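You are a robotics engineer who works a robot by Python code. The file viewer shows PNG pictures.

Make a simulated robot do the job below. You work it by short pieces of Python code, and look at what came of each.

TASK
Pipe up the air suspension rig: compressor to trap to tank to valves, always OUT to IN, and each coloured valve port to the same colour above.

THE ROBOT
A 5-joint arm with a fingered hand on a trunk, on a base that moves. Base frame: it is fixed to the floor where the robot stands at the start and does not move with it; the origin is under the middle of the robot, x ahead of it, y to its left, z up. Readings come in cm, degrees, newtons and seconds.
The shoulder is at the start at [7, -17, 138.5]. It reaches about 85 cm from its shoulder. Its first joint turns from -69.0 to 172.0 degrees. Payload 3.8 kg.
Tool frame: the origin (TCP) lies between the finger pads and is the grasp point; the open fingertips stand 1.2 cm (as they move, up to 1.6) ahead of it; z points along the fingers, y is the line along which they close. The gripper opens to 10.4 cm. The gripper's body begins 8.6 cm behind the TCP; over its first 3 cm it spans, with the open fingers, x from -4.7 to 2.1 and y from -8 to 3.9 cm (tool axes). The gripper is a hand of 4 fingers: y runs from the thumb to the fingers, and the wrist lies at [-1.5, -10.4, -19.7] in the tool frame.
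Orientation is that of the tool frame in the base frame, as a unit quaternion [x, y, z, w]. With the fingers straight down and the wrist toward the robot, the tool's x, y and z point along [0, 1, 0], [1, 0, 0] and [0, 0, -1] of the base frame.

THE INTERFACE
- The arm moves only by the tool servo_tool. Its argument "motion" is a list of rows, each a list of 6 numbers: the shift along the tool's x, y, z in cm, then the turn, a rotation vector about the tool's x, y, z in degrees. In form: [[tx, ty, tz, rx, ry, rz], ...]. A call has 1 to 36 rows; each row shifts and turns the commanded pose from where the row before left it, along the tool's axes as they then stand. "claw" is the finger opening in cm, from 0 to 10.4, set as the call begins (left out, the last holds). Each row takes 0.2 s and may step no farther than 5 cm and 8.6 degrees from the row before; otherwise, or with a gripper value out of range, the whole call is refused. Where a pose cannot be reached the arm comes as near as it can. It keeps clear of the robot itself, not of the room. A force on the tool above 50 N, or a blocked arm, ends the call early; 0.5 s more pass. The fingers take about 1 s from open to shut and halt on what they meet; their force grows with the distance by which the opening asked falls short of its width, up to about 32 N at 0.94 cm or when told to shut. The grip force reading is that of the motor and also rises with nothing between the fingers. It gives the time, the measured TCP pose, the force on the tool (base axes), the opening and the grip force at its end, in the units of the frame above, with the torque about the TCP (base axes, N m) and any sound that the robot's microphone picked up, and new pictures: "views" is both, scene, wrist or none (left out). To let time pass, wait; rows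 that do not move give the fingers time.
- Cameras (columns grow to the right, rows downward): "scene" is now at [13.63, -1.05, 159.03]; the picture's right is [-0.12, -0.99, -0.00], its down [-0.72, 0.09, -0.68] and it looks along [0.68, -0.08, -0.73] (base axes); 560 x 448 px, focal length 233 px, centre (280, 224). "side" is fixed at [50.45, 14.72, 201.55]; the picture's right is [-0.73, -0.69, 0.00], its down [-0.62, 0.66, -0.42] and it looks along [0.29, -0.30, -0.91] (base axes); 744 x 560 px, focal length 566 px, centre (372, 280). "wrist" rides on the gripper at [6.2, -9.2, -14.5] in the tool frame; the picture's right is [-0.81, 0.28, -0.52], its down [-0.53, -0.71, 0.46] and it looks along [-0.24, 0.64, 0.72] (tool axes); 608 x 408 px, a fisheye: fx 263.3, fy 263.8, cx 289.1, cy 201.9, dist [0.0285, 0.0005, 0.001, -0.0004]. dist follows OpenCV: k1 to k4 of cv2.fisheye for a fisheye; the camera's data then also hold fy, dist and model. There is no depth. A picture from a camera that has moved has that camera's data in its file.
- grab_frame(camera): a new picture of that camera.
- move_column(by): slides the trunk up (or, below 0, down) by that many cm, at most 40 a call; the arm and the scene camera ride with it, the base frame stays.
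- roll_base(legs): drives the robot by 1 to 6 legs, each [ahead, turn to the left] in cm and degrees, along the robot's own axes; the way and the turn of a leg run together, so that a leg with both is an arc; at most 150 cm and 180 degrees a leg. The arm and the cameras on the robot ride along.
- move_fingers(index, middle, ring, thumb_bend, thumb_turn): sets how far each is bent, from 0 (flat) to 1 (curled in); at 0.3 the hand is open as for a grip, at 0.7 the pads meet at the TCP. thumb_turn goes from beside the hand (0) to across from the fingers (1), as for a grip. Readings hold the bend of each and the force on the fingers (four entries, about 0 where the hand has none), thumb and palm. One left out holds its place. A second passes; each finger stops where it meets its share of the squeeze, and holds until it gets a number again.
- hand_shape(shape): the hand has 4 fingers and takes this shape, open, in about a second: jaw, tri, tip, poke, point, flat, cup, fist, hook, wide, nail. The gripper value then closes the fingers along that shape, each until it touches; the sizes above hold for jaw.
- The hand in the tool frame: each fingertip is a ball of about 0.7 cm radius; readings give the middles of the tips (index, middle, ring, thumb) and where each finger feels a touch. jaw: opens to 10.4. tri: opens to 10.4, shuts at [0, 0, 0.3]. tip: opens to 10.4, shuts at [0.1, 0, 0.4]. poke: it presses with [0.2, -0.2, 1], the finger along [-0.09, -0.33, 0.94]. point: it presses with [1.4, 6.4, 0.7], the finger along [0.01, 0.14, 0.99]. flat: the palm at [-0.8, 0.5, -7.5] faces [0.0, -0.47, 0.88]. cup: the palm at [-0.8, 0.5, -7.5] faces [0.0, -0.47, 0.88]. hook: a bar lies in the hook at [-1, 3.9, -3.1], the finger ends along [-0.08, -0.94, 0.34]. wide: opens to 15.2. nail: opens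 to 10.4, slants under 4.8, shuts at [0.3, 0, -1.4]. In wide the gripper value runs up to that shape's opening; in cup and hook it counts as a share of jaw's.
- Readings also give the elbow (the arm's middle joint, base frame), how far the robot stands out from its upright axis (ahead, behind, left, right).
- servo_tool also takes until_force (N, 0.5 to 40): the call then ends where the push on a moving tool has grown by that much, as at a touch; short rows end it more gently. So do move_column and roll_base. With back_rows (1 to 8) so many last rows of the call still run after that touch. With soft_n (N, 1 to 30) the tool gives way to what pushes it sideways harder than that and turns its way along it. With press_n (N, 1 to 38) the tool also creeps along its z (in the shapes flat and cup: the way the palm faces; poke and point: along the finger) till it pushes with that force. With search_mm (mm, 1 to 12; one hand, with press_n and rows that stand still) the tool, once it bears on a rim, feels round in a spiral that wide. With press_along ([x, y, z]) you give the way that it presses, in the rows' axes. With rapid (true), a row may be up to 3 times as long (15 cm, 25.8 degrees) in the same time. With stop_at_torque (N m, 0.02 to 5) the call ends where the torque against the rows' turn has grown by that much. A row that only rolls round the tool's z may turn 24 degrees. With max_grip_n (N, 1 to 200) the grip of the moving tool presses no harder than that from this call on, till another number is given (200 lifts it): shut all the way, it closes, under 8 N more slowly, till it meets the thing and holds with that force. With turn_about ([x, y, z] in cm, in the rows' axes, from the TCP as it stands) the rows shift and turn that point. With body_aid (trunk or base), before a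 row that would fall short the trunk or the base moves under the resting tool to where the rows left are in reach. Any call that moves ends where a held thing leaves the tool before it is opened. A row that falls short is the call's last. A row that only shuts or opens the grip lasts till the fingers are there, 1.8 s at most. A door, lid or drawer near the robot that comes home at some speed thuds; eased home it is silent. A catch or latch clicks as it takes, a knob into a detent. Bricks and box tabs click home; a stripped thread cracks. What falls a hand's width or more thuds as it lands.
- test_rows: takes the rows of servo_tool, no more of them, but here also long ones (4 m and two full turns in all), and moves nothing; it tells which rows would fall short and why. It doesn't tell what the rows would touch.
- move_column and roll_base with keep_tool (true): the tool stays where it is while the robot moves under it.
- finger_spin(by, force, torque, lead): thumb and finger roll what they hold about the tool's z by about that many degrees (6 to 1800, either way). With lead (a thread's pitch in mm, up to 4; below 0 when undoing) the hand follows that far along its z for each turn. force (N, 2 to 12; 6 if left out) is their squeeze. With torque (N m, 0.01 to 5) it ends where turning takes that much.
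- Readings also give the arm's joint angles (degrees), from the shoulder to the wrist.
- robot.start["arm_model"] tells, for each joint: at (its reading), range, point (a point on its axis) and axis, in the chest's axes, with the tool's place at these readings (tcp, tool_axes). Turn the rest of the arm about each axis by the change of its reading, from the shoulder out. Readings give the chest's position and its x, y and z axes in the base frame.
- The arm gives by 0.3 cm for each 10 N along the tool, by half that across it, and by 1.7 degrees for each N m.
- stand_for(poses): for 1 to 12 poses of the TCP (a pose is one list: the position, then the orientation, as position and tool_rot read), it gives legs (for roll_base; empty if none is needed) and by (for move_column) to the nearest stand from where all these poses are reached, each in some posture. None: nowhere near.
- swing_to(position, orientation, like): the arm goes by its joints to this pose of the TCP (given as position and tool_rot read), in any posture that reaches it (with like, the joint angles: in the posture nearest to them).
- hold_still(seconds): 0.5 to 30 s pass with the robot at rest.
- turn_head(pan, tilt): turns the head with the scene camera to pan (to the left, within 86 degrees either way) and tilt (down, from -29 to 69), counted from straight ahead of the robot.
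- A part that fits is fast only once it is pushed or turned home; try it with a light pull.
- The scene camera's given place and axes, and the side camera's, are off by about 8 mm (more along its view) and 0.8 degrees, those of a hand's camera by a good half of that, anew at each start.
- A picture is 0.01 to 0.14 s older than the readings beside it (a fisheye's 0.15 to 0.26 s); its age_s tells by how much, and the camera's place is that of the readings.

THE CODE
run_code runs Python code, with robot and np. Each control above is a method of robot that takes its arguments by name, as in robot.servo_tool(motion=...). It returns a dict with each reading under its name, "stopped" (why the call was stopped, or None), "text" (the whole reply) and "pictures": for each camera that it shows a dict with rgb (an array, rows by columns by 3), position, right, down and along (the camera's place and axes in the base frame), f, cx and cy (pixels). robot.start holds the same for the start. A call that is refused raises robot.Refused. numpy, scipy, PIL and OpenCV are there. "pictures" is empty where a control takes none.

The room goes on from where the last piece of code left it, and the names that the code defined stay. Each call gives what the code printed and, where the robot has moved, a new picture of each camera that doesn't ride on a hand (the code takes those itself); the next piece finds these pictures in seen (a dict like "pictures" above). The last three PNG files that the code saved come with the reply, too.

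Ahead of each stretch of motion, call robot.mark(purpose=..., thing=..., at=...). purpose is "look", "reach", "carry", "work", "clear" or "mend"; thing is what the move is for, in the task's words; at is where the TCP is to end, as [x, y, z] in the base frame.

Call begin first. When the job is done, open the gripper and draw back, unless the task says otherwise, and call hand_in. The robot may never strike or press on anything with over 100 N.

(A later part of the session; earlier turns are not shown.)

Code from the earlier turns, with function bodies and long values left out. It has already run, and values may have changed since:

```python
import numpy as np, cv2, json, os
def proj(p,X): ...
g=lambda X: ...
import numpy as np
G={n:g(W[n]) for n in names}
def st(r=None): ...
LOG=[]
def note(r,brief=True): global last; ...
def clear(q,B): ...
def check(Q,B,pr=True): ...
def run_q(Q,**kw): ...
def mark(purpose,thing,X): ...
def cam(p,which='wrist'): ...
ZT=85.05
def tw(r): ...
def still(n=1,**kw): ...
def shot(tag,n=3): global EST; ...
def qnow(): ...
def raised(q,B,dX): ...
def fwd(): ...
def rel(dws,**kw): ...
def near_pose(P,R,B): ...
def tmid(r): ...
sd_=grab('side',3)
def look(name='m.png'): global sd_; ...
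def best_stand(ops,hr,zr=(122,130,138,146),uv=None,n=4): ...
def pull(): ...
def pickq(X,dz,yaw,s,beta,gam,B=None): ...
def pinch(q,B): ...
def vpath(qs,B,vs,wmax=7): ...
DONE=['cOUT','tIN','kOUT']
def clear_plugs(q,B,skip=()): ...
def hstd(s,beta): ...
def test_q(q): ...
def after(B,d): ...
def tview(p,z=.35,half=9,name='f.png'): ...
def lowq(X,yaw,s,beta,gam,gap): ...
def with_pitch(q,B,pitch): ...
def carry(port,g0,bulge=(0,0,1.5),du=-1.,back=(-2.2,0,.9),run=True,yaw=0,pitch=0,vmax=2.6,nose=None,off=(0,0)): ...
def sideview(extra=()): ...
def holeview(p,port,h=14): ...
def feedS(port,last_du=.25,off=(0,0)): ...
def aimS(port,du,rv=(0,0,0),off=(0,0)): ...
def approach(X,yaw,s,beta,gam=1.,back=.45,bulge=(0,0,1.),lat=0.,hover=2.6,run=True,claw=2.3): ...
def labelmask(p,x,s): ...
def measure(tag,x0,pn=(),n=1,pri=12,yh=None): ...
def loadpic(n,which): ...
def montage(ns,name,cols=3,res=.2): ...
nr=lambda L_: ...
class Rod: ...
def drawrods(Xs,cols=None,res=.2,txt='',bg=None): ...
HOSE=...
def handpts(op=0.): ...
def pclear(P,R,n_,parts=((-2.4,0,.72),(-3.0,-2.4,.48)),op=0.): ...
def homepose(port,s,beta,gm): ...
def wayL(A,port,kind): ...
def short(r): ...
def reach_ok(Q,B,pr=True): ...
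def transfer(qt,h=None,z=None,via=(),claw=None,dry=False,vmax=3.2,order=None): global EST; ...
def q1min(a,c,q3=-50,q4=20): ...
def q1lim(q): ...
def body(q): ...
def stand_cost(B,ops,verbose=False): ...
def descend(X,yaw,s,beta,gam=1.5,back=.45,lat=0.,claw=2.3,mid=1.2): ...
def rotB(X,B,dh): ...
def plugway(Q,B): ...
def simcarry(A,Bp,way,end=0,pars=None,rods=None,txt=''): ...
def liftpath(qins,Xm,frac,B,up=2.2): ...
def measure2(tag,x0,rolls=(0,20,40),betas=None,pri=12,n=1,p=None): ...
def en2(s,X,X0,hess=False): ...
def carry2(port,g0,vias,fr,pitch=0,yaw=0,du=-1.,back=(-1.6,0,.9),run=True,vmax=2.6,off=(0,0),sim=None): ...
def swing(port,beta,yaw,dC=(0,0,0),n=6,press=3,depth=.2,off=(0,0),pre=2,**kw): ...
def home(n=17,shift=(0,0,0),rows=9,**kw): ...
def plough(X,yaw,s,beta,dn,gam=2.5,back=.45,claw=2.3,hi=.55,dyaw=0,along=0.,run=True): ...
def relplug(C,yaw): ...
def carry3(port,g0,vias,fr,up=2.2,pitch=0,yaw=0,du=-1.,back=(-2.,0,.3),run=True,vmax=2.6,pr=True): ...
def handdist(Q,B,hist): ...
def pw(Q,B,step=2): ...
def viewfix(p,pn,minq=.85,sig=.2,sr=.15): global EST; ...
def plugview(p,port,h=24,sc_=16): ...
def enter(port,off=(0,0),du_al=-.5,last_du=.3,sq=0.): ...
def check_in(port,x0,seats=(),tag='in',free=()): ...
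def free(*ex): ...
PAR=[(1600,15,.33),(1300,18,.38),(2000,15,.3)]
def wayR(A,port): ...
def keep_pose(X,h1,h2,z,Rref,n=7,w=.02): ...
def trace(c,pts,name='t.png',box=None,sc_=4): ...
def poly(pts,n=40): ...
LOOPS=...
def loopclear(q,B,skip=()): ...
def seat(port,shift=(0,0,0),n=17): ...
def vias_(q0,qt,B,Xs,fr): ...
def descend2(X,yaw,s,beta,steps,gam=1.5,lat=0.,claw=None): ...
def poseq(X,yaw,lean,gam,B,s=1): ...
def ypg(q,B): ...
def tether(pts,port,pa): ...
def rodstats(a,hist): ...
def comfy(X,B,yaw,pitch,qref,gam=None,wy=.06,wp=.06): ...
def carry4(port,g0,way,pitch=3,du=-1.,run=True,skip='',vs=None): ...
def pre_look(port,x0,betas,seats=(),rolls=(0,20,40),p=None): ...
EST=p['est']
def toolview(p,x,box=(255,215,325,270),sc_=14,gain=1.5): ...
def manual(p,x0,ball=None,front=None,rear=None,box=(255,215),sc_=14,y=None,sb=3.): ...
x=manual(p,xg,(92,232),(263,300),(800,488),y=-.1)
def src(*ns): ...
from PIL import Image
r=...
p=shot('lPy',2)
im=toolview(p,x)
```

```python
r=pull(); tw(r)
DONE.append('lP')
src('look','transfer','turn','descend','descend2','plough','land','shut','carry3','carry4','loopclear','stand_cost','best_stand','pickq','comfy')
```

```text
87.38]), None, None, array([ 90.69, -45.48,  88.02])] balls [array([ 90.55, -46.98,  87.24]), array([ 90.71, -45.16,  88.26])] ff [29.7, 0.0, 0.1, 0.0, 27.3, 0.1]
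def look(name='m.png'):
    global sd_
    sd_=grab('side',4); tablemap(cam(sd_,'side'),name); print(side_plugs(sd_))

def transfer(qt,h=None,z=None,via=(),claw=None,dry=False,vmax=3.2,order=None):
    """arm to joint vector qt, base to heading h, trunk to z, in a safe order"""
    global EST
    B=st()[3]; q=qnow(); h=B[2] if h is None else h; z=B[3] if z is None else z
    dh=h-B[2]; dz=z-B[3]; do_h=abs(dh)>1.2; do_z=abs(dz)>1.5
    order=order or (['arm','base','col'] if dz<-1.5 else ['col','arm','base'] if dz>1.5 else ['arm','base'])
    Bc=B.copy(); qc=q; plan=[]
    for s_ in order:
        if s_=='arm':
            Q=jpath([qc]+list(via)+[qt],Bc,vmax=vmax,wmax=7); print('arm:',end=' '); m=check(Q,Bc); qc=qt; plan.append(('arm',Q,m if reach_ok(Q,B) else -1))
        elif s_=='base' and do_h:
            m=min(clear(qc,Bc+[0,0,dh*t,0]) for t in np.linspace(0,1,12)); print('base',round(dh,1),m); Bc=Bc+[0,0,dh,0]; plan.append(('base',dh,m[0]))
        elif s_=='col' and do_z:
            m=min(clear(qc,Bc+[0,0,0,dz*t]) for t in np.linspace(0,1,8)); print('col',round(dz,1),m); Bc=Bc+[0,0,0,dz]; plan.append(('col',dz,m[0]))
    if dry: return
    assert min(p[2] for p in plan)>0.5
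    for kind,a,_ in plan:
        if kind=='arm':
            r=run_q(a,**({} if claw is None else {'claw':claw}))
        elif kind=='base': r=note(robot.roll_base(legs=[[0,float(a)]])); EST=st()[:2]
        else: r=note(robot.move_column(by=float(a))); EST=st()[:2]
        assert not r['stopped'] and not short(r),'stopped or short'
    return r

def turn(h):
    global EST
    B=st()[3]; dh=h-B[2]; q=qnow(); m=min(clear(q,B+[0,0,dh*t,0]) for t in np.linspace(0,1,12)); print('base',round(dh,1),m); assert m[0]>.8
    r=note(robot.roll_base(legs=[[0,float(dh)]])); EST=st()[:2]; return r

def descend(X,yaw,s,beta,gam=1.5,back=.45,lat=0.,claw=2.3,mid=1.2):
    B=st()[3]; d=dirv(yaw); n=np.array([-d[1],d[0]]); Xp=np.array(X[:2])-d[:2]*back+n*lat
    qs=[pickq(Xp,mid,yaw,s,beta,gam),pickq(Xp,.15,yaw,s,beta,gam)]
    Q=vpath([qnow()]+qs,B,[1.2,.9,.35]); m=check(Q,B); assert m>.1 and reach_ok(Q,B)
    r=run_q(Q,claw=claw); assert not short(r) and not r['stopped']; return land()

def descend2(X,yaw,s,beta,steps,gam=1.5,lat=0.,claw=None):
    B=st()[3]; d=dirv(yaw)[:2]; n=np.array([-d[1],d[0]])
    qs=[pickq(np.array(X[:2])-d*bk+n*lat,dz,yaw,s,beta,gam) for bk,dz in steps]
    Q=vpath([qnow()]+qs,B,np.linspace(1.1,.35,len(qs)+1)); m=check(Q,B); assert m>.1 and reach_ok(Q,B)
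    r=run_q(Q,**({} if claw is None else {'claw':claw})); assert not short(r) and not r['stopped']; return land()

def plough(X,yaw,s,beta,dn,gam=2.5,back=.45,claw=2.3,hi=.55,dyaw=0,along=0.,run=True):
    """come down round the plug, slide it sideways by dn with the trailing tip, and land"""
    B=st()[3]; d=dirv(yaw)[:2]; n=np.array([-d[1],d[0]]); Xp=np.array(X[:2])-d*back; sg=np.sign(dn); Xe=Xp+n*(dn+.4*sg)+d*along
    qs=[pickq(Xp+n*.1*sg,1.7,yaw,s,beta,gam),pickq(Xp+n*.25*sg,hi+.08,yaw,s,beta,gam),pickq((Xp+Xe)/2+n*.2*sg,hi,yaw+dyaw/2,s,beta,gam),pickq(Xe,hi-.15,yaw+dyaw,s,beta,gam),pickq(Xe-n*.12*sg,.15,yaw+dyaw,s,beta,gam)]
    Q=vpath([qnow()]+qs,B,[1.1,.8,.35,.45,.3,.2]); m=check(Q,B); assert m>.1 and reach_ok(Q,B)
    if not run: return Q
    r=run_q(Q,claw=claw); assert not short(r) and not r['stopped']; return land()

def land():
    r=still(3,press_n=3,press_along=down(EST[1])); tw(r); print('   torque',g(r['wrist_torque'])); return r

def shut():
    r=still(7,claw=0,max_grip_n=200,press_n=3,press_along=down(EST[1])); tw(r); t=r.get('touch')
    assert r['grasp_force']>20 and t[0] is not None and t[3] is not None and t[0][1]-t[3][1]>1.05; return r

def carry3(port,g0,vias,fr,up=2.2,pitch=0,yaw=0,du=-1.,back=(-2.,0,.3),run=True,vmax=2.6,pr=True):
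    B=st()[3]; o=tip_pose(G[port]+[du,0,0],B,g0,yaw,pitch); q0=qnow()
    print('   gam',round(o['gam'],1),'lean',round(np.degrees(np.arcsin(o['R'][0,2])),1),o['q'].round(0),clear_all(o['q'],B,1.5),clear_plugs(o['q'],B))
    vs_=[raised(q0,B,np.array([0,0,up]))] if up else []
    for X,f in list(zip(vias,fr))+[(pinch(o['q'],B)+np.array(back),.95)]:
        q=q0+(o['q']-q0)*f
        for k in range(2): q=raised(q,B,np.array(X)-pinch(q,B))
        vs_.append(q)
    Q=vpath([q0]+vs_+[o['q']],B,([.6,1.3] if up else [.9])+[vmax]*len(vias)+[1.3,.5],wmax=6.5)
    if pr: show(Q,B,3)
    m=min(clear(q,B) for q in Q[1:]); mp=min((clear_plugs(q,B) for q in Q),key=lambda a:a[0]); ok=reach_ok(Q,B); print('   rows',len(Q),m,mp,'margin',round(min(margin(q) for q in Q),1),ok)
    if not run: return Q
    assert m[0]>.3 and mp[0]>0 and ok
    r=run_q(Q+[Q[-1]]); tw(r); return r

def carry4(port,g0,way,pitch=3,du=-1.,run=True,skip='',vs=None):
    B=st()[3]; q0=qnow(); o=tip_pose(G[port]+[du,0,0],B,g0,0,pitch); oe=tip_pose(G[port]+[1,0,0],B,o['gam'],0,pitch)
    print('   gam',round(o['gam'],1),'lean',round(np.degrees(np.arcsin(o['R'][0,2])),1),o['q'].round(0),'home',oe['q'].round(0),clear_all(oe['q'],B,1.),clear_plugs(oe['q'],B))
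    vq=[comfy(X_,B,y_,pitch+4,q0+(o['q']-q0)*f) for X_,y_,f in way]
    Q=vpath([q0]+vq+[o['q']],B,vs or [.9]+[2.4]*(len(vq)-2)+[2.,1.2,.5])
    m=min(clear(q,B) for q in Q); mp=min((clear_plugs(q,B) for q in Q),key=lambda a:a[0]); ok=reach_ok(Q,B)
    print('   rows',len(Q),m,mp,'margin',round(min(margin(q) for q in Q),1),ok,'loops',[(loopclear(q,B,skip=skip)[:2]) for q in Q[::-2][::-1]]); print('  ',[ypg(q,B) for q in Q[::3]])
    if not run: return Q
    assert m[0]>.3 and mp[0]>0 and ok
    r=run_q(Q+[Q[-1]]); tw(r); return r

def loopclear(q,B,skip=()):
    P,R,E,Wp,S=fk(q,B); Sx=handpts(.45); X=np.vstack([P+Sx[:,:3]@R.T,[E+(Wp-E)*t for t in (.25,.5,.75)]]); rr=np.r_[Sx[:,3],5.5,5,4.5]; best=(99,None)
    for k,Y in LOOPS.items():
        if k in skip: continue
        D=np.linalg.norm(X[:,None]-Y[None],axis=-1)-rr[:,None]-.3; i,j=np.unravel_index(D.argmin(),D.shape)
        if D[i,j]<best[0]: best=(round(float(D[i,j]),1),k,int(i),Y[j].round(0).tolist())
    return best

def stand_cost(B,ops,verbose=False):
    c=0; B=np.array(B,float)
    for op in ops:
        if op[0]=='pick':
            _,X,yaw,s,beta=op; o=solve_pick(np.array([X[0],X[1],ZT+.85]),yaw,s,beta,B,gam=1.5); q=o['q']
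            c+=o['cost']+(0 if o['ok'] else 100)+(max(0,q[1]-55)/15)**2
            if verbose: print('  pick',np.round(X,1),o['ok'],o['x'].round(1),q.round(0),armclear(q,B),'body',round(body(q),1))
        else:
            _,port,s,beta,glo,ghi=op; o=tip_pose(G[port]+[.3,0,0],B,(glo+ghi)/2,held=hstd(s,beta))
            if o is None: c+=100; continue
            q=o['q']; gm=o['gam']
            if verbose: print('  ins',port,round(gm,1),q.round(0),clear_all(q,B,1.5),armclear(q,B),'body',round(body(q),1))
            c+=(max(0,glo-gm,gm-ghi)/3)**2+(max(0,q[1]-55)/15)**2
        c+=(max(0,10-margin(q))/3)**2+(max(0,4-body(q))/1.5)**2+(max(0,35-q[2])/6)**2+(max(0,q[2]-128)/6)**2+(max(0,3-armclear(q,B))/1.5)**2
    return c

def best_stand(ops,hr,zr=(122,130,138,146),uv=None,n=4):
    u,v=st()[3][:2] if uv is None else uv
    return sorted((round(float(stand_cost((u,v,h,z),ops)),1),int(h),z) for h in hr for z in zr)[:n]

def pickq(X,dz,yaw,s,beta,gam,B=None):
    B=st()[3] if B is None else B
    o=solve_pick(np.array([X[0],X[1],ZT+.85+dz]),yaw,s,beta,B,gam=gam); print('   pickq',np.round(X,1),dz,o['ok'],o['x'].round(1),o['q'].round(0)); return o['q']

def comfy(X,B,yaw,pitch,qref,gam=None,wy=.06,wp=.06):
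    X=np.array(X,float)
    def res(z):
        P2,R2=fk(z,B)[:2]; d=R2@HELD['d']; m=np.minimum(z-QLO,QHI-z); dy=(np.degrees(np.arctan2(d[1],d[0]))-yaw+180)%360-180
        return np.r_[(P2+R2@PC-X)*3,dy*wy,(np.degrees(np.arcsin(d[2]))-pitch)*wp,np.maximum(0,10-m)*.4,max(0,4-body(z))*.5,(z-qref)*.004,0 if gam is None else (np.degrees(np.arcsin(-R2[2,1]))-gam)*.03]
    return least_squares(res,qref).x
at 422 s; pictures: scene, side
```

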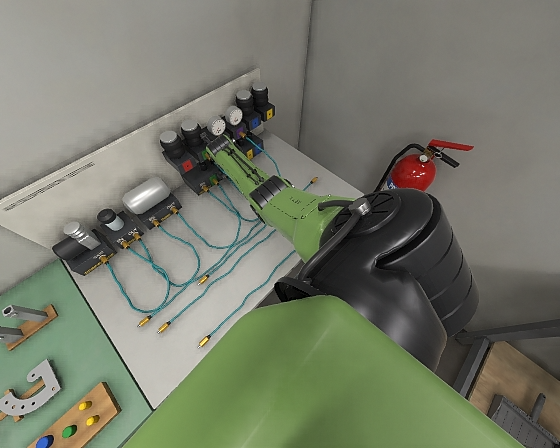

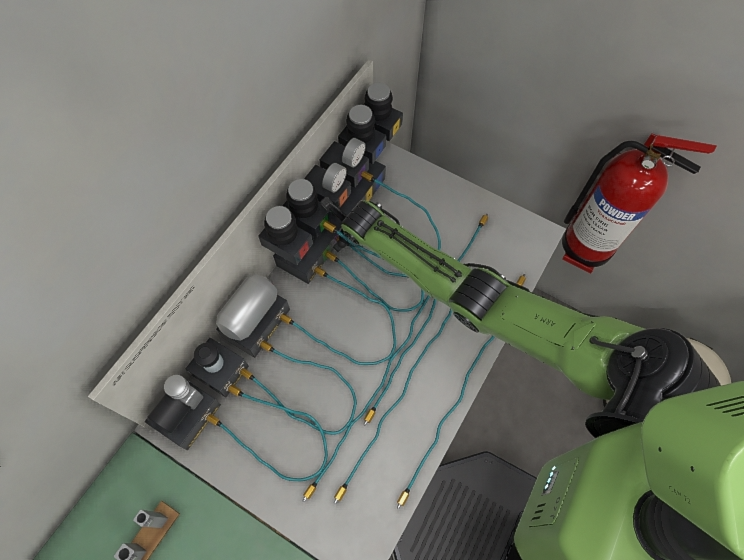

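```python
for rr in LOG[-2:]:
    P,R,q,B=st(rr); print(rr['time_s'],P,g(rr['force']),rr.get('mean force'),(P+R@tmid(rr)).round(2))
look()
print(LOOPS.keys(),HOSE.keys(),PAR)
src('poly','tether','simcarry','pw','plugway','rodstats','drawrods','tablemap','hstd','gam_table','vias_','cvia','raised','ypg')
```

```text
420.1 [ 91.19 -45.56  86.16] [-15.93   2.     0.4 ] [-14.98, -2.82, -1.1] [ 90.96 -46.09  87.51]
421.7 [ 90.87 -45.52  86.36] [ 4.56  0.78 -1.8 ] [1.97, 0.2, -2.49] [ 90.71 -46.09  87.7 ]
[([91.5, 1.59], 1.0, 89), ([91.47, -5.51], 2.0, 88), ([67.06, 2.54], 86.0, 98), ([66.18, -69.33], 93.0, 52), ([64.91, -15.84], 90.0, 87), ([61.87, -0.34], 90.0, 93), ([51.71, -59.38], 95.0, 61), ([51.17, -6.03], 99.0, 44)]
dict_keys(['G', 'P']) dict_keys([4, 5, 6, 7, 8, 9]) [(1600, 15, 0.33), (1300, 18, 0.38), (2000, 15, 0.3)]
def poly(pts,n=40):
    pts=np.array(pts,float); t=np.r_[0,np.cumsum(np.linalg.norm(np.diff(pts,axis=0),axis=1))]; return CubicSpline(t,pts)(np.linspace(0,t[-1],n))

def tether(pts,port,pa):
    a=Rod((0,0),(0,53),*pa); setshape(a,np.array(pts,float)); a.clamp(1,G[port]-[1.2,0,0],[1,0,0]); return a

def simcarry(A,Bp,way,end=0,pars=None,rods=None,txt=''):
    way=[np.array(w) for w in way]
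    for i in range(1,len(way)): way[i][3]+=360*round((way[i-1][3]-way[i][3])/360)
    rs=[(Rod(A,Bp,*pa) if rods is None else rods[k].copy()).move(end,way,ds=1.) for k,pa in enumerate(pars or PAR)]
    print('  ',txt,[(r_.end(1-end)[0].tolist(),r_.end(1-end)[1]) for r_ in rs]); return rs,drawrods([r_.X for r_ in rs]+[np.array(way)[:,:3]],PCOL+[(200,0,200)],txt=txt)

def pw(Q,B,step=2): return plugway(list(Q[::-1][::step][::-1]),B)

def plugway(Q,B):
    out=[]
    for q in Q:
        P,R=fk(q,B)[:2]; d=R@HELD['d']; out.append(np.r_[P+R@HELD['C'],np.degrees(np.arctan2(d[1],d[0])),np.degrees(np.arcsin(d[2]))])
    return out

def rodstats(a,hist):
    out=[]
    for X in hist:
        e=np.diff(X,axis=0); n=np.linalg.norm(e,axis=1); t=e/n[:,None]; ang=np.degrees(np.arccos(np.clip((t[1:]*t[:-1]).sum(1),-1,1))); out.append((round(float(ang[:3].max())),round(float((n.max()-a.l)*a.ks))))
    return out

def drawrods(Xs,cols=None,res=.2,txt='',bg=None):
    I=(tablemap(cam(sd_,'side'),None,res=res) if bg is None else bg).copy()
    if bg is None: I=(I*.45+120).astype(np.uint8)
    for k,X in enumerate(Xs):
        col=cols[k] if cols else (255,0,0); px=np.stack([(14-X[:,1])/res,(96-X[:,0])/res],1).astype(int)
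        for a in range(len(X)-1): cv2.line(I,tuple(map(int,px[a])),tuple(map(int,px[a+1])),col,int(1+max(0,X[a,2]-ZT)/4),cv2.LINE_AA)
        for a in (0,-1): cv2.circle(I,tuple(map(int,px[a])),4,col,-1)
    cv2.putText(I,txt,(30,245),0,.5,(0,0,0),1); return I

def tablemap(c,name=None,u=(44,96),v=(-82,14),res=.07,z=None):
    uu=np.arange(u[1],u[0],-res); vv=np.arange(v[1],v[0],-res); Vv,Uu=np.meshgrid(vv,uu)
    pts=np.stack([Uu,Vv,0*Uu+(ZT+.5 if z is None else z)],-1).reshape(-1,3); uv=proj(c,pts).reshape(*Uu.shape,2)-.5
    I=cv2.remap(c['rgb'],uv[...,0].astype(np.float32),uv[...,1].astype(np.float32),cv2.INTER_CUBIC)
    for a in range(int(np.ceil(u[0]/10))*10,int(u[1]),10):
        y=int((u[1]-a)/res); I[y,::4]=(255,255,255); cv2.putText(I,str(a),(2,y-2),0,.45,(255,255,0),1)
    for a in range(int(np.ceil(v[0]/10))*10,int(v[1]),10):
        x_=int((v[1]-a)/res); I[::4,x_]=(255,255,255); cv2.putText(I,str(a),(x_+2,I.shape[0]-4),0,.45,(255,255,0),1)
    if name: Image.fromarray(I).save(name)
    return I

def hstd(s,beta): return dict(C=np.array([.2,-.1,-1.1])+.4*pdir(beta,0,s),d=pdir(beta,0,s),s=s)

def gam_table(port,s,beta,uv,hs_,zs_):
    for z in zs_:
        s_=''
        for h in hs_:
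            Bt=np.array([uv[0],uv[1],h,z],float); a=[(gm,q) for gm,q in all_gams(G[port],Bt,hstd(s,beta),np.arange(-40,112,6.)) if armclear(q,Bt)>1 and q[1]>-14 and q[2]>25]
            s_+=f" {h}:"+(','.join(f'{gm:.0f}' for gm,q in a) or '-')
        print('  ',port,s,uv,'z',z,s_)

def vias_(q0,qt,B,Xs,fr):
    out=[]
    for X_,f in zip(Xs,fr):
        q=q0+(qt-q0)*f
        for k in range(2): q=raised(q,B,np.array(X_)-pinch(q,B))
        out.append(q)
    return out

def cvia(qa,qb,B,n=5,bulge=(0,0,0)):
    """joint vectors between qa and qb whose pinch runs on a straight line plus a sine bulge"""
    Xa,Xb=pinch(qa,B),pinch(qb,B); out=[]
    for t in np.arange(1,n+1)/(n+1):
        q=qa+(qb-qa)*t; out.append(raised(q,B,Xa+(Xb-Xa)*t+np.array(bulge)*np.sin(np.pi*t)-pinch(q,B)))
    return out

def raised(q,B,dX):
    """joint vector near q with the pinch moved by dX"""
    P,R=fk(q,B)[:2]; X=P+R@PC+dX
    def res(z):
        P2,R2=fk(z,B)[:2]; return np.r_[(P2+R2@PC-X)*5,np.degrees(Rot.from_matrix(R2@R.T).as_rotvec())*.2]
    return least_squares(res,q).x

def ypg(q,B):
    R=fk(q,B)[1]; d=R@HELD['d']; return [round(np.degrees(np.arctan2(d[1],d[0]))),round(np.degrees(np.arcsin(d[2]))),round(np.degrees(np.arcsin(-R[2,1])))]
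at 422 s; pictures: m.png
```

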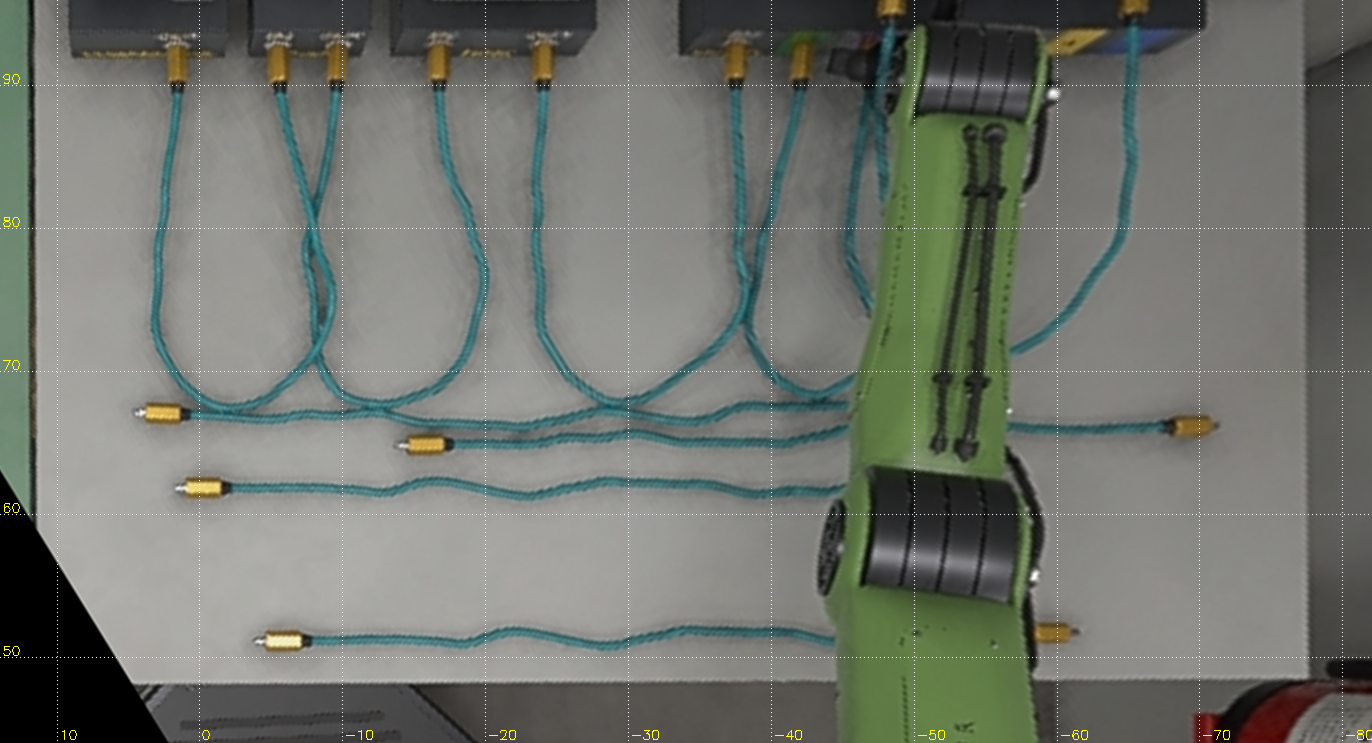

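```python
R6=np.array([61.91,-53.83])
ops=[('pick',R6,-90,-1,40),('ins','uR',-1,38,20,50)]
bs=best_stand(ops,range(-20,21,5),(112,116,120,124,128,132),n=8); print(bs)
for c_,h_,z_ in bs[:3]:
    print(h_,z_); stand_cost((*st()[3][:2],h_,z_),ops,True)
print('now'); stand_cost(st()[3],ops,True)
```

```text
[(0.3, -5, 120), (1.2, -10, 116), (1.2, -10, 120), (1.2, 0, 120), (1.6, -15, 116), (2.2, -15, 112), (2.7, 0, 124), (3.2, -5, 124)]
-5 120
  pick [ 61.9 -53.8] True [ 0.8  0.  -0.7] [-12.  42. 130. -81.   4.] 10.0 body 52.4
  ins uR 42.8 [  50.   -3.   85. -106. -118.] [(7, 11, 1.29), (8, 11, 0.94)] 8.6 body 13.6
-10 116
  pick [ 61.9 -53.8] True [ 0.3  0.  -0.2] [ -1.  33. 132. -90. -11.] 7.2 body 42.8
  ins uR 40.2 [  57.   -9.   79. -107. -118.] [(7, 11, 1.24), (8, 11, 0.98)] 8.1 body 9.0
-10 120
  pick [ 61.9 -53.8] True [ 2.4  0.  -1.6] [ -6.  32. 128. -81. -11.] 9.3 body 42.1
  ins uR 39.9 [  52.   -9.   80. -103. -119.] [(7, 11, 1.24), (8, 11, 0.98)] 9.8 body 8.6
now
  pick [ 61.9 -53.8] True [  8.2   0.9 -10.1] [-26.  43. 105. -45.  15.] 15.7 body 42.9
  ins uR 47.9 [  32.    5.   82.  -85. -115.] [(7, 11, 1.36), (8, 11, 0.9)] 17.1 body 18.0
at 422 s; pictures: none, as the robot has not moved
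```

```python
a=Rod((0,0),(0,53),*PAR[0]); print([m for m in dir(a) if not m.startswith('_')])
csd=cam(sd_,'side')
def overlay(Ys,c=None,name='o.png',box=(230,120,560,400),sc=4):
    c=c or cam(sd_,'side'); im=np.array(Image.fromarray(c['rgb']).crop(box).resize(((box[2]-box[0])*sc,(box[3]-box[1])*sc),Image.BICUBIC))
    for Y in Ys:
        for uv in (proj(c,np.array(Y))-box[:2])*sc: cv2.circle(im,tuple(int(v) for v in uv),2,(255,0,0),-1)
    Image.fromarray(im).save(name)
LOOPS['P']=poly([(89.4,-56.75,100),(83,-57.5,99.3),(77,-58.5,96.3),(72,-57,91.5),(70,-53,87.5),(73,-48,85.7),(79,-45.3,85.8),(85,-45.8,87.1),(89.3,-46,87.6)])
overlay([LOOPS['P'],LOOPS['G']])
B=st()[3]; Bt=B.copy(); Bt[3]=120
stand_cost(Bt,ops,True)
for z_ in (118,122,124): print(z_,stand_cost((*B[:3],z_),ops,True))
```

```text
['EI', 'Kb', 'N', 'X', 'clamp', 'copy', 'en', 'end', 'fix', 'fn', 'kc', 'ks', 'l', 'move', 'mu', 'step', 'w']
  pick [ 61.9 -53.8] True [-0.3 -0.1  1.2] [-29.  64. 132. -81.  33.] 12.2 body 64.4
  ins uR 48.2 [  47.    6.   92. -109. -117.] [(7, 11, 1.36), (8, 11, 0.9)] 6.9 body 21.9
  pick [ 61.9 -53.8] True [-1.4 -0.3  3.6] [-27.  65. 135. -86.  32.] 11.4 body 65.2
  ins uR 48.2 [  49.    6.   92. -111. -117.] [(7, 11, 1.36), (8, 11, 0.9)] 6.1 body 22.4
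118 9.828802118953774
  pick [ 61.9 -53.8] True [ 0.2  0.1 -1.1] [-29.  62. 130. -76.  33.] 12.8 body 62.1
  ins uR 48.3 [  44.    6.   91. -106. -116.] [(7, 11, 1.36), (8, 11, 0.9)] 7.9 body 21.4
122 0.8039626206664992
  pick [ 61.9 -53.8] True [ 0.7  0.4 -3.2] [-29.  59. 127. -72.  31.] 13.3 body 59.4
  ins uR 48.3 [  42.    5.   91. -104. -116.] [(7, 11, 1.36), (8, 11, 0.9)] 9.0 body 21.0
124 2.972097968640226
at 422 s; pictures: o.png
```

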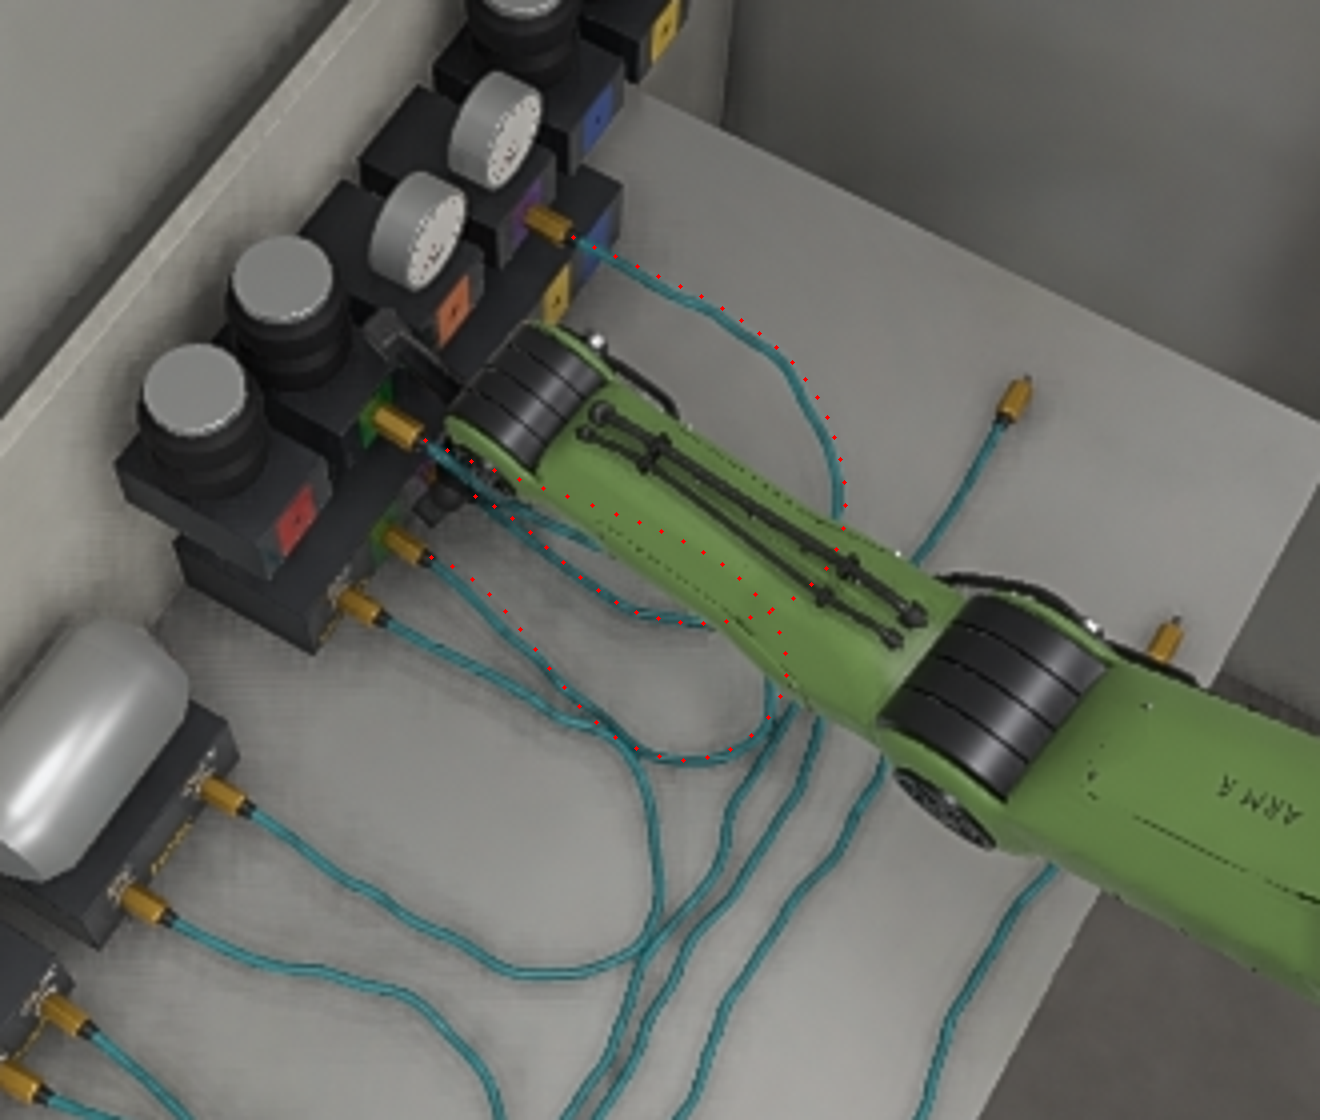

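```python
for i,rr in enumerate(LOG):
    P,R,q,B=st(rr)
    if i>=133 and (P[2]<85.6 or short(rr)): print(i,rr['time_s'],P.round(1),q,B.round(0),'short' if short(rr) else '',rr['grip_width'])
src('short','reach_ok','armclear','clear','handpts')
```

```text
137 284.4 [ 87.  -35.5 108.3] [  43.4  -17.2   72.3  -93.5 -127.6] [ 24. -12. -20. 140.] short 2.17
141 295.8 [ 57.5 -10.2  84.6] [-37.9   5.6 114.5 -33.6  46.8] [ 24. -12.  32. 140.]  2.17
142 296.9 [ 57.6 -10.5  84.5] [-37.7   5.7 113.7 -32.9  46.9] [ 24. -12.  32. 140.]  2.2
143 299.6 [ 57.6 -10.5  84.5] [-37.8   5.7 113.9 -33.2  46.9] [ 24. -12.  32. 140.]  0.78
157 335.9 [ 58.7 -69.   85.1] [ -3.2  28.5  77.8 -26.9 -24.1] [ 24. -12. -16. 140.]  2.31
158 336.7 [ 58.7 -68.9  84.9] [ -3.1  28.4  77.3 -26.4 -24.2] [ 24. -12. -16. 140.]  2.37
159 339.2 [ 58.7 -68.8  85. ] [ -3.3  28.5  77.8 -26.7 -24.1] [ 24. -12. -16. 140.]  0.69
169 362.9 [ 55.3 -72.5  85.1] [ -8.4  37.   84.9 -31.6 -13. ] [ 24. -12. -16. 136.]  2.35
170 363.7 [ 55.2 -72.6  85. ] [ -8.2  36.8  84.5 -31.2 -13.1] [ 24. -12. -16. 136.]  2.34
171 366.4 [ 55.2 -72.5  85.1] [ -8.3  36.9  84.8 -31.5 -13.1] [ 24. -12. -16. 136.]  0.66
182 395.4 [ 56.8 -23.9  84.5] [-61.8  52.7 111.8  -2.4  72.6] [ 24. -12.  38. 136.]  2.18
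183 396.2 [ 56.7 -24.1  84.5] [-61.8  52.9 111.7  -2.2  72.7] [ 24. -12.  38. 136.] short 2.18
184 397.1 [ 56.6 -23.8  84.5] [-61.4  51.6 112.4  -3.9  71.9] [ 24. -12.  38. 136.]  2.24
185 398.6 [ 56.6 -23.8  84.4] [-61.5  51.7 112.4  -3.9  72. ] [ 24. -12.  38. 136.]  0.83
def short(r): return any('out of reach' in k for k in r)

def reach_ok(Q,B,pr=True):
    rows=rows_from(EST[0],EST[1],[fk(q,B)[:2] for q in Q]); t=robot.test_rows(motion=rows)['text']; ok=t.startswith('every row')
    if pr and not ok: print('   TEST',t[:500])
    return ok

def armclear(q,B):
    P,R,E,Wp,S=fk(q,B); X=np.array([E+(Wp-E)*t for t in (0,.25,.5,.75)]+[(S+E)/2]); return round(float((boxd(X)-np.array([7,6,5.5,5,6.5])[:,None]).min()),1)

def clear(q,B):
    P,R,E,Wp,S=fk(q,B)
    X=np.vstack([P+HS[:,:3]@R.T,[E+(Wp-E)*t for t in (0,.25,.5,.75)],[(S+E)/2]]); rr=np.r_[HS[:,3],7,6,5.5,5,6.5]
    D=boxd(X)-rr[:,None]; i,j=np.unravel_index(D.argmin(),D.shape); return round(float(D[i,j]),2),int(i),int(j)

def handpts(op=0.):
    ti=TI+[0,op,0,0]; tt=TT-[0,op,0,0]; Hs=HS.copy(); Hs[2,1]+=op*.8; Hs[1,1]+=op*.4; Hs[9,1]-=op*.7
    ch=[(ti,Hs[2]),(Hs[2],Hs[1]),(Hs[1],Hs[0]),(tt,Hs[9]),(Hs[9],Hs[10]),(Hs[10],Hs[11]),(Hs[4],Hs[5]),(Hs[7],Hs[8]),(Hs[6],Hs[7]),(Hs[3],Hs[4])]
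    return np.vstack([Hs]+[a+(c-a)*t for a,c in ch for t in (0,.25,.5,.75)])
at 422 s; pictures: none, as the robot has not moved
```

```python
B=st()[3]; Bt=B.copy(); Bt[3]=122; P,R=EST
qh=pickq(R6+[0,.45],4.5,-90,-1,40,2.5,Bt); print(pinch(qh,B),loopclear(qh,Bt),ypg(qh,Bt))
qa=near_pose(P+R@[0,0,-1.6]+[-.25,0,0],R,B); qb=near_pose(P+[-4.,-2.8,5.5],R,B); qc=raised(qb,B,np.array([-4.5,-1.2,8.]))
q0=qnow()
vq=[qa,qb,qc]+vias_(qc,qh,B,[(73,-51.5,105)],[.45])
Q=vpath([q0]+vq+[qh],B,[.6,1.,1.8,2.6,3,1.2]); check(Q,B); print(reach_ok(Q,B))
for q in Q: print(pinch(q,B).round(1),q.round(0),clear(q,B),loopclear(q,B),clear_plugs(q,B)[:2])
for dz in (0,-4,-8,-12,-14.2): print(dz,loopclear(qh,B+[0,0,0,dz]),clear(qh,B+[0,0,0,dz]))
```

```text
pickq [ 61.9 -53.4] 4.5 True [-2.4 -0.3  4.2] [-23.  61. 136. -89.  27.]
[ 61.91 -53.38 104.67] (3.9, 'P', 1, [70.0, -54.0, 88.0]) [96, -63, 2]
rows 29 minclear (0.13, 17, 12) at 0 margin 8.5
 tcp [[90.6, -45.8, 86.9], [88.1, -47.6, 89.9], [84.4, -49.2, 96.0], [79.6, -50.4, 102.7], [74.3, -51.3, 103.4], [68.3, -53.4, 103.9], [64.3, -54.6, 104.2], [61.8, -54.6, 103.7]] [ 61.83 -54.57 103.73]
True
[ 90.2 -46.3  88.2] [ 39.  17.  44. -68.  96.] (0.13, 17, 12) (-0.9, 'G', 15, [84.0, -43.0, 100.0]) (-0.16, 'lP')
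[ 89.8 -46.6  88.9] [ 38.  18.  48. -70.  96.] (0.48, 17, 12) (-0.3, 'G', 15, [84.0, -43.0, 100.0]) (0.39, 'lP')
[ 89.3 -47.   89.7] [ 36.  18.  52. -73.  96.] (0.59, 17, 13) (0.5, 'G', 15, [83.0, -43.0, 99.0]) (1.29, 'lP')
[ 88.6 -47.5  90.4] [ 35.  19.  56. -76.  97.] (0.82, 17, 13) (0.9, 'G', 14, [83.0, -43.0, 99.0]) (2.3, 'lP')
[ 87.8 -48.1  91.3] [ 33.  20.  60. -79.  97.] (1.25, 17, 13) (1.4, 'G', 14, [82.0, -43.0, 99.0]) (3.25, 'uG')
[ 86.9 -48.7  92.5] [ 31.  21.  65. -82.  97.] (1.93, 17, 13) (2.2, 'G', 14, [82.0, -43.0, 99.0]) (3.51, 'uG')
[ 86.1 -49.1  94. ] [ 30.  22.  69. -86.  97.] (3.0, 17, 13) (2.7, 'G', 10, [84.0, -43.0, 100.0]) (2.8, 'uP')
[ 85.2 -49.4  95.7] [ 29.  23.  74. -90.  98.] (4.39, 17, 13) (2.3, 'P', 30, [84.0, -57.0, 100.0]) (2.55, 'uP')
[ 84.1 -49.6  97.5] [ 28.  24.  79. -95.  98.] (6.05, 17, 13) (1.8, 'P', 1, [83.0, -57.0, 99.0]) (2.82, 'uP')
[ 82.9 -49.8  99.4] [  28.   25.   84. -100.   98.] (8.01, 17, 13) (1.7, 'P', 1, [83.0, -57.0, 99.0]) (3.54, 'uP')
[ 81.9 -50.2 101.6] [  26.   27.   90. -103.   98.] (9.18, 9, 11) (3.2, 'P', 26, [83.0, -57.0, 99.0]) (4.86, 'uP')
[ 80.6 -50.5 103.5] [  23.   29.   97. -104.   94.] (10.81, 2, 11) (4.8, 'P', 2, [83.0, -57.0, 99.0]) (6.32, 'uP')
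[ 79.4 -50.6 104.2] [  21.   30.  101. -104.   88.] (11.85, 2, 11) (5.7, 'P', 2, [82.0, -58.0, 99.0]) (7.46, 'uP')
[ 78.2 -50.7 104.6] [  19.   32.  104. -105.   82.] (12.65, 1, 13) (6.5, 'P', 2, [82.0, -58.0, 99.0]) (8.43, 'uP')
[ 77.  -50.8 104.8] [  17.   33.  107. -105.   77.] (13.33, 1, 13) (7.0, 'G', 9, [78.0, -45.0, 98.0]) (9.34, 'uP')
[ 75.7 -50.9 104.9] [  15.   34.  110. -105.   71.] (14.07, 1, 13) (7.5, 'G', 34, [77.0, -45.0, 97.0]) (10.23, 'uP')
[ 74.3 -51.2 104.9] [  13.   36.  113. -105.   65.] (14.94, 1, 13) (8.1, 'G', 33, [77.0, -45.0, 97.0]) (11.13, 'uP')
[ 72.8 -51.6 105. ] [  10.   37.  115. -105.   61.] (16.0, 1, 13) (8.9, 'P', 2, [80.0, -58.0, 98.0]) (12.11, 'uP')
[ 71.3 -52.  105.1] [   7.   39.  118. -105.   56.] (17.13, 1, 13) (9.5, 'P', 2, [79.0, -58.0, 97.0]) (13.12, 'uP')
[ 69.8 -52.4 105.2] [   4.   42.  121. -104.   52.] (18.16, 1, 13) (10.2, 'P', 2, [79.0, -58.0, 97.0]) (14.06, 'uP')
[ 68.5 -52.8 105.2] [   1.   44.  123. -103.   48.] (19.12, 1, 13) (10.8, 'P', 2, [77.0, -58.0, 97.0]) (14.92, 'uP')
[ 67.4 -53.1 105.3] [  -3.   46.  126. -102.   44.] (19.42, 9, 0) (11.4, 'P', 2, [77.0, -58.0, 97.0]) (15.71, 'uP')
[ 66.3 -53.4 105.3] [  -6.   49.  128. -100.   41.] (19.47, 9, 0) (11.9, 'P', 2, [76.0, -59.0, 96.0]) (16.44, 'uP')
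[ 65.3 -53.6 105.3] [ -9.  51. 130. -98.  38.] (19.51, 9, 0) (12.3, 'P', 2, [76.0, -59.0, 96.0]) (17.09, 'uP')
[ 64.5 -53.6 105.3] [-12.  53. 131. -96.  35.] (19.53, 9, 0) (12.7, 'P', 2, [75.0, -58.0, 95.0]) (17.69, 'uP')
[ 63.8 -53.6 105.2] [-15.  55. 132. -95.  33.] (19.53, 9, 0) (13.0, 'P', 2, [75.0, -58.0, 95.0]) (18.26, 'uP')
[ 63.1 -53.6 105.1] [-18.  57. 134. -93.  30.] (19.5, 9, 0) (13.1, 'G', 1, [75.0, -46.0, 96.0]) (18.8, 'uP')
[ 62.5 -53.5 104.9] [-21.  59. 135. -91.  29.] (19.22, 2, 0) (12.8, 'G', 1, [74.0, -46.0, 95.0]) (19.34, 'uP')
[ 61.9 -53.4 104.7] [-23.  61. 136. -89.  27.] (18.89, 2, 0) (12.5, 'G', 1, [74.0, -46.0, 95.0]) (19.89, 'uP')
0 (12.5, 'G', 1, [74.0, -46.0, 95.0]) (18.89, 2, 0)
-4 (9.6, 'G', 1, [73.0, -46.0, 95.0]) (14.89, 2, 0)
-8 (7.2, 'G', 1, [72.0, -46.0, 94.0]) (10.89, 2, 0)
-12 (5.3, 'P', 25, [70.0, -55.0, 89.0]) (6.89, 2, 0)
-14.2 (3.9, 'P', 26, [70.0, -54.0, 88.0]) (4.69, 2, 0)
at 422 s; pictures: scene, side
```

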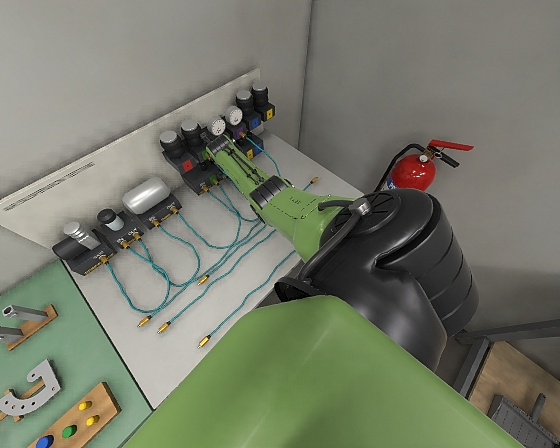

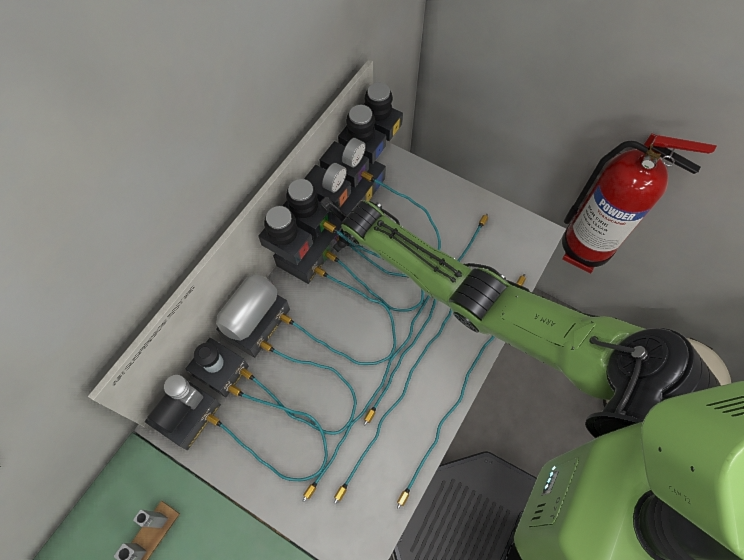

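```python
mark('clear','plug in the purple valve port',pinch(qc,B))
r=still(1,claw=2.3); B=st()[3]; P,R=EST; Bt=B.copy(); Bt[3]=122.5
qh=pickq(R6+[0,.45],4.2,-90,-1,40,2.5,Bt)
qa=near_pose(P+R@[0,0,-1.6]+[-.3,0,0],R,B); qb=near_pose(P+[-4.,-2.8,5.5],R,B); qc=raised(qb,B,np.array([-4.5,-1.2,8.]))
vq=[qa,qb,qc]+vias_(qc,qh,B,[(73,-51.5,104.5)],[.45])
Q=vpath([qnow()]+vq+[qh],B,[.6,1.,1.8,2.6,3,1.2]); m=check(Q,B); assert m>0 and reach_ok(Q,B)
r=run_q(Q); assert not r['stopped'] and not short(r)
mark('reach','hose for the red line',[R6[0],R6[1],ZT+.5])
r=note(robot.move_column(by=float(122.5-st()[3][3]))); EST=st()[:2]
p=shot('R6 hover',2); Image.fromarray(p['rgb']).resize((1216,816),Image.LANCZOS).save('w.png')
look()
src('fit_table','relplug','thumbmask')
```

```text
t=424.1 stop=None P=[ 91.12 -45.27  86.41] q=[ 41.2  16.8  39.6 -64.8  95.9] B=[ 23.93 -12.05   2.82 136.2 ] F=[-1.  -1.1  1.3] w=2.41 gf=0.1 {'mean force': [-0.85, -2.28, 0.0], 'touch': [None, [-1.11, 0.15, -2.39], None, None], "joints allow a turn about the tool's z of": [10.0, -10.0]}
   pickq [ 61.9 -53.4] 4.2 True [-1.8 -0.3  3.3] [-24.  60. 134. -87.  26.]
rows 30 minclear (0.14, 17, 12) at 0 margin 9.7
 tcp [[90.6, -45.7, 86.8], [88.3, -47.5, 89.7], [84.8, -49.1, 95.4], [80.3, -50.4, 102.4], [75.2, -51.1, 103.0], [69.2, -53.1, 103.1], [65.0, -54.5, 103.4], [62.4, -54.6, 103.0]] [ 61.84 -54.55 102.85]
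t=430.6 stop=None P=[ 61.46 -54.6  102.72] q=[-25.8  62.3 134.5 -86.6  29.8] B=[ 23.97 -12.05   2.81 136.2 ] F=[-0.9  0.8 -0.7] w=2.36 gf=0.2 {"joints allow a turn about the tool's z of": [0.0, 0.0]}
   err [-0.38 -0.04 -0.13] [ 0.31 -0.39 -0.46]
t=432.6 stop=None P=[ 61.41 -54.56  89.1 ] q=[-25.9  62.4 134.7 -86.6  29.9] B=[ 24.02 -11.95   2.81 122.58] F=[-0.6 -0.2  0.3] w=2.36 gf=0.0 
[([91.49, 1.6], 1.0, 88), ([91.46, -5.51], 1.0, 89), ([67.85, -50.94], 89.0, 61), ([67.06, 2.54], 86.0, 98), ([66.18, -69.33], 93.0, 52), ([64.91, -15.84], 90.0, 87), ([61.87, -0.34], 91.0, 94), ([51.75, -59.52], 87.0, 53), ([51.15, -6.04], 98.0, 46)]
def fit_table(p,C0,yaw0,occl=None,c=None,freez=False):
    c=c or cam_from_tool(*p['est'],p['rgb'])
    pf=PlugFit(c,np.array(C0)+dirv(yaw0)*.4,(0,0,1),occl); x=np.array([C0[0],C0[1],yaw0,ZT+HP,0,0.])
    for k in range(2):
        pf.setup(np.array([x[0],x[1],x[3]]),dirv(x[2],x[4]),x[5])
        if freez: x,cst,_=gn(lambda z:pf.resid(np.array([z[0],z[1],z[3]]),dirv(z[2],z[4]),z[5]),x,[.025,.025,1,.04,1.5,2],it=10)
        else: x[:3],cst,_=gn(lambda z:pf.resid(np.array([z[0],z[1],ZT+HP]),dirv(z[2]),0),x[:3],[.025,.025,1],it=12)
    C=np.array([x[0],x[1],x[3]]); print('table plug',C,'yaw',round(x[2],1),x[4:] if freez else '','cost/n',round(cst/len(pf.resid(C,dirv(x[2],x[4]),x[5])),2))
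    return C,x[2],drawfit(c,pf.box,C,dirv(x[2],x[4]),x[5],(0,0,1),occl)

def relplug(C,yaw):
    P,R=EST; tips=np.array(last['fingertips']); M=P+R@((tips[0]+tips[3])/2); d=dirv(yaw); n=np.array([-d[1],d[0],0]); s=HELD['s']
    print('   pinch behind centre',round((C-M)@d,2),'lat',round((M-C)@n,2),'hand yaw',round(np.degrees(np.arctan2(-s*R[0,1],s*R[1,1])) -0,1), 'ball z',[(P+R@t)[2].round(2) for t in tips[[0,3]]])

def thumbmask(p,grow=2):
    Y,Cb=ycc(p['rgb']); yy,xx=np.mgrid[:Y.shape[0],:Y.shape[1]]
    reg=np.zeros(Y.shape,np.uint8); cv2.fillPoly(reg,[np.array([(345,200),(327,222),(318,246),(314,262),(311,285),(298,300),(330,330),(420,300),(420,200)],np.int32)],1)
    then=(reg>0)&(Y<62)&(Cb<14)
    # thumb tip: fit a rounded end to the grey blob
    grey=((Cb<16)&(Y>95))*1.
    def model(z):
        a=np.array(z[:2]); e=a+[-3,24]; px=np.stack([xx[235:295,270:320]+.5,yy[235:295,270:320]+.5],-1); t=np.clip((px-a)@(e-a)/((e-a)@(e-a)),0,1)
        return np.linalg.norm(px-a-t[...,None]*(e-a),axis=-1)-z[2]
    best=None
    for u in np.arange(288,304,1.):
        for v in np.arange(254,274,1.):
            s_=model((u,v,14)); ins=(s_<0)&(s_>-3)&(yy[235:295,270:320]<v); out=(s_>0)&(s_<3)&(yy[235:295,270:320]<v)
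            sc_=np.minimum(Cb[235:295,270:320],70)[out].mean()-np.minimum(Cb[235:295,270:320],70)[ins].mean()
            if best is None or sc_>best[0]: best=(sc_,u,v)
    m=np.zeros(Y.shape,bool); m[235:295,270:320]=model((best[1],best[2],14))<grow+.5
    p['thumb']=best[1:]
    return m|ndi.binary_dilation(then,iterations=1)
at 433 s; pictures: scene, side, w.png, m.png
```

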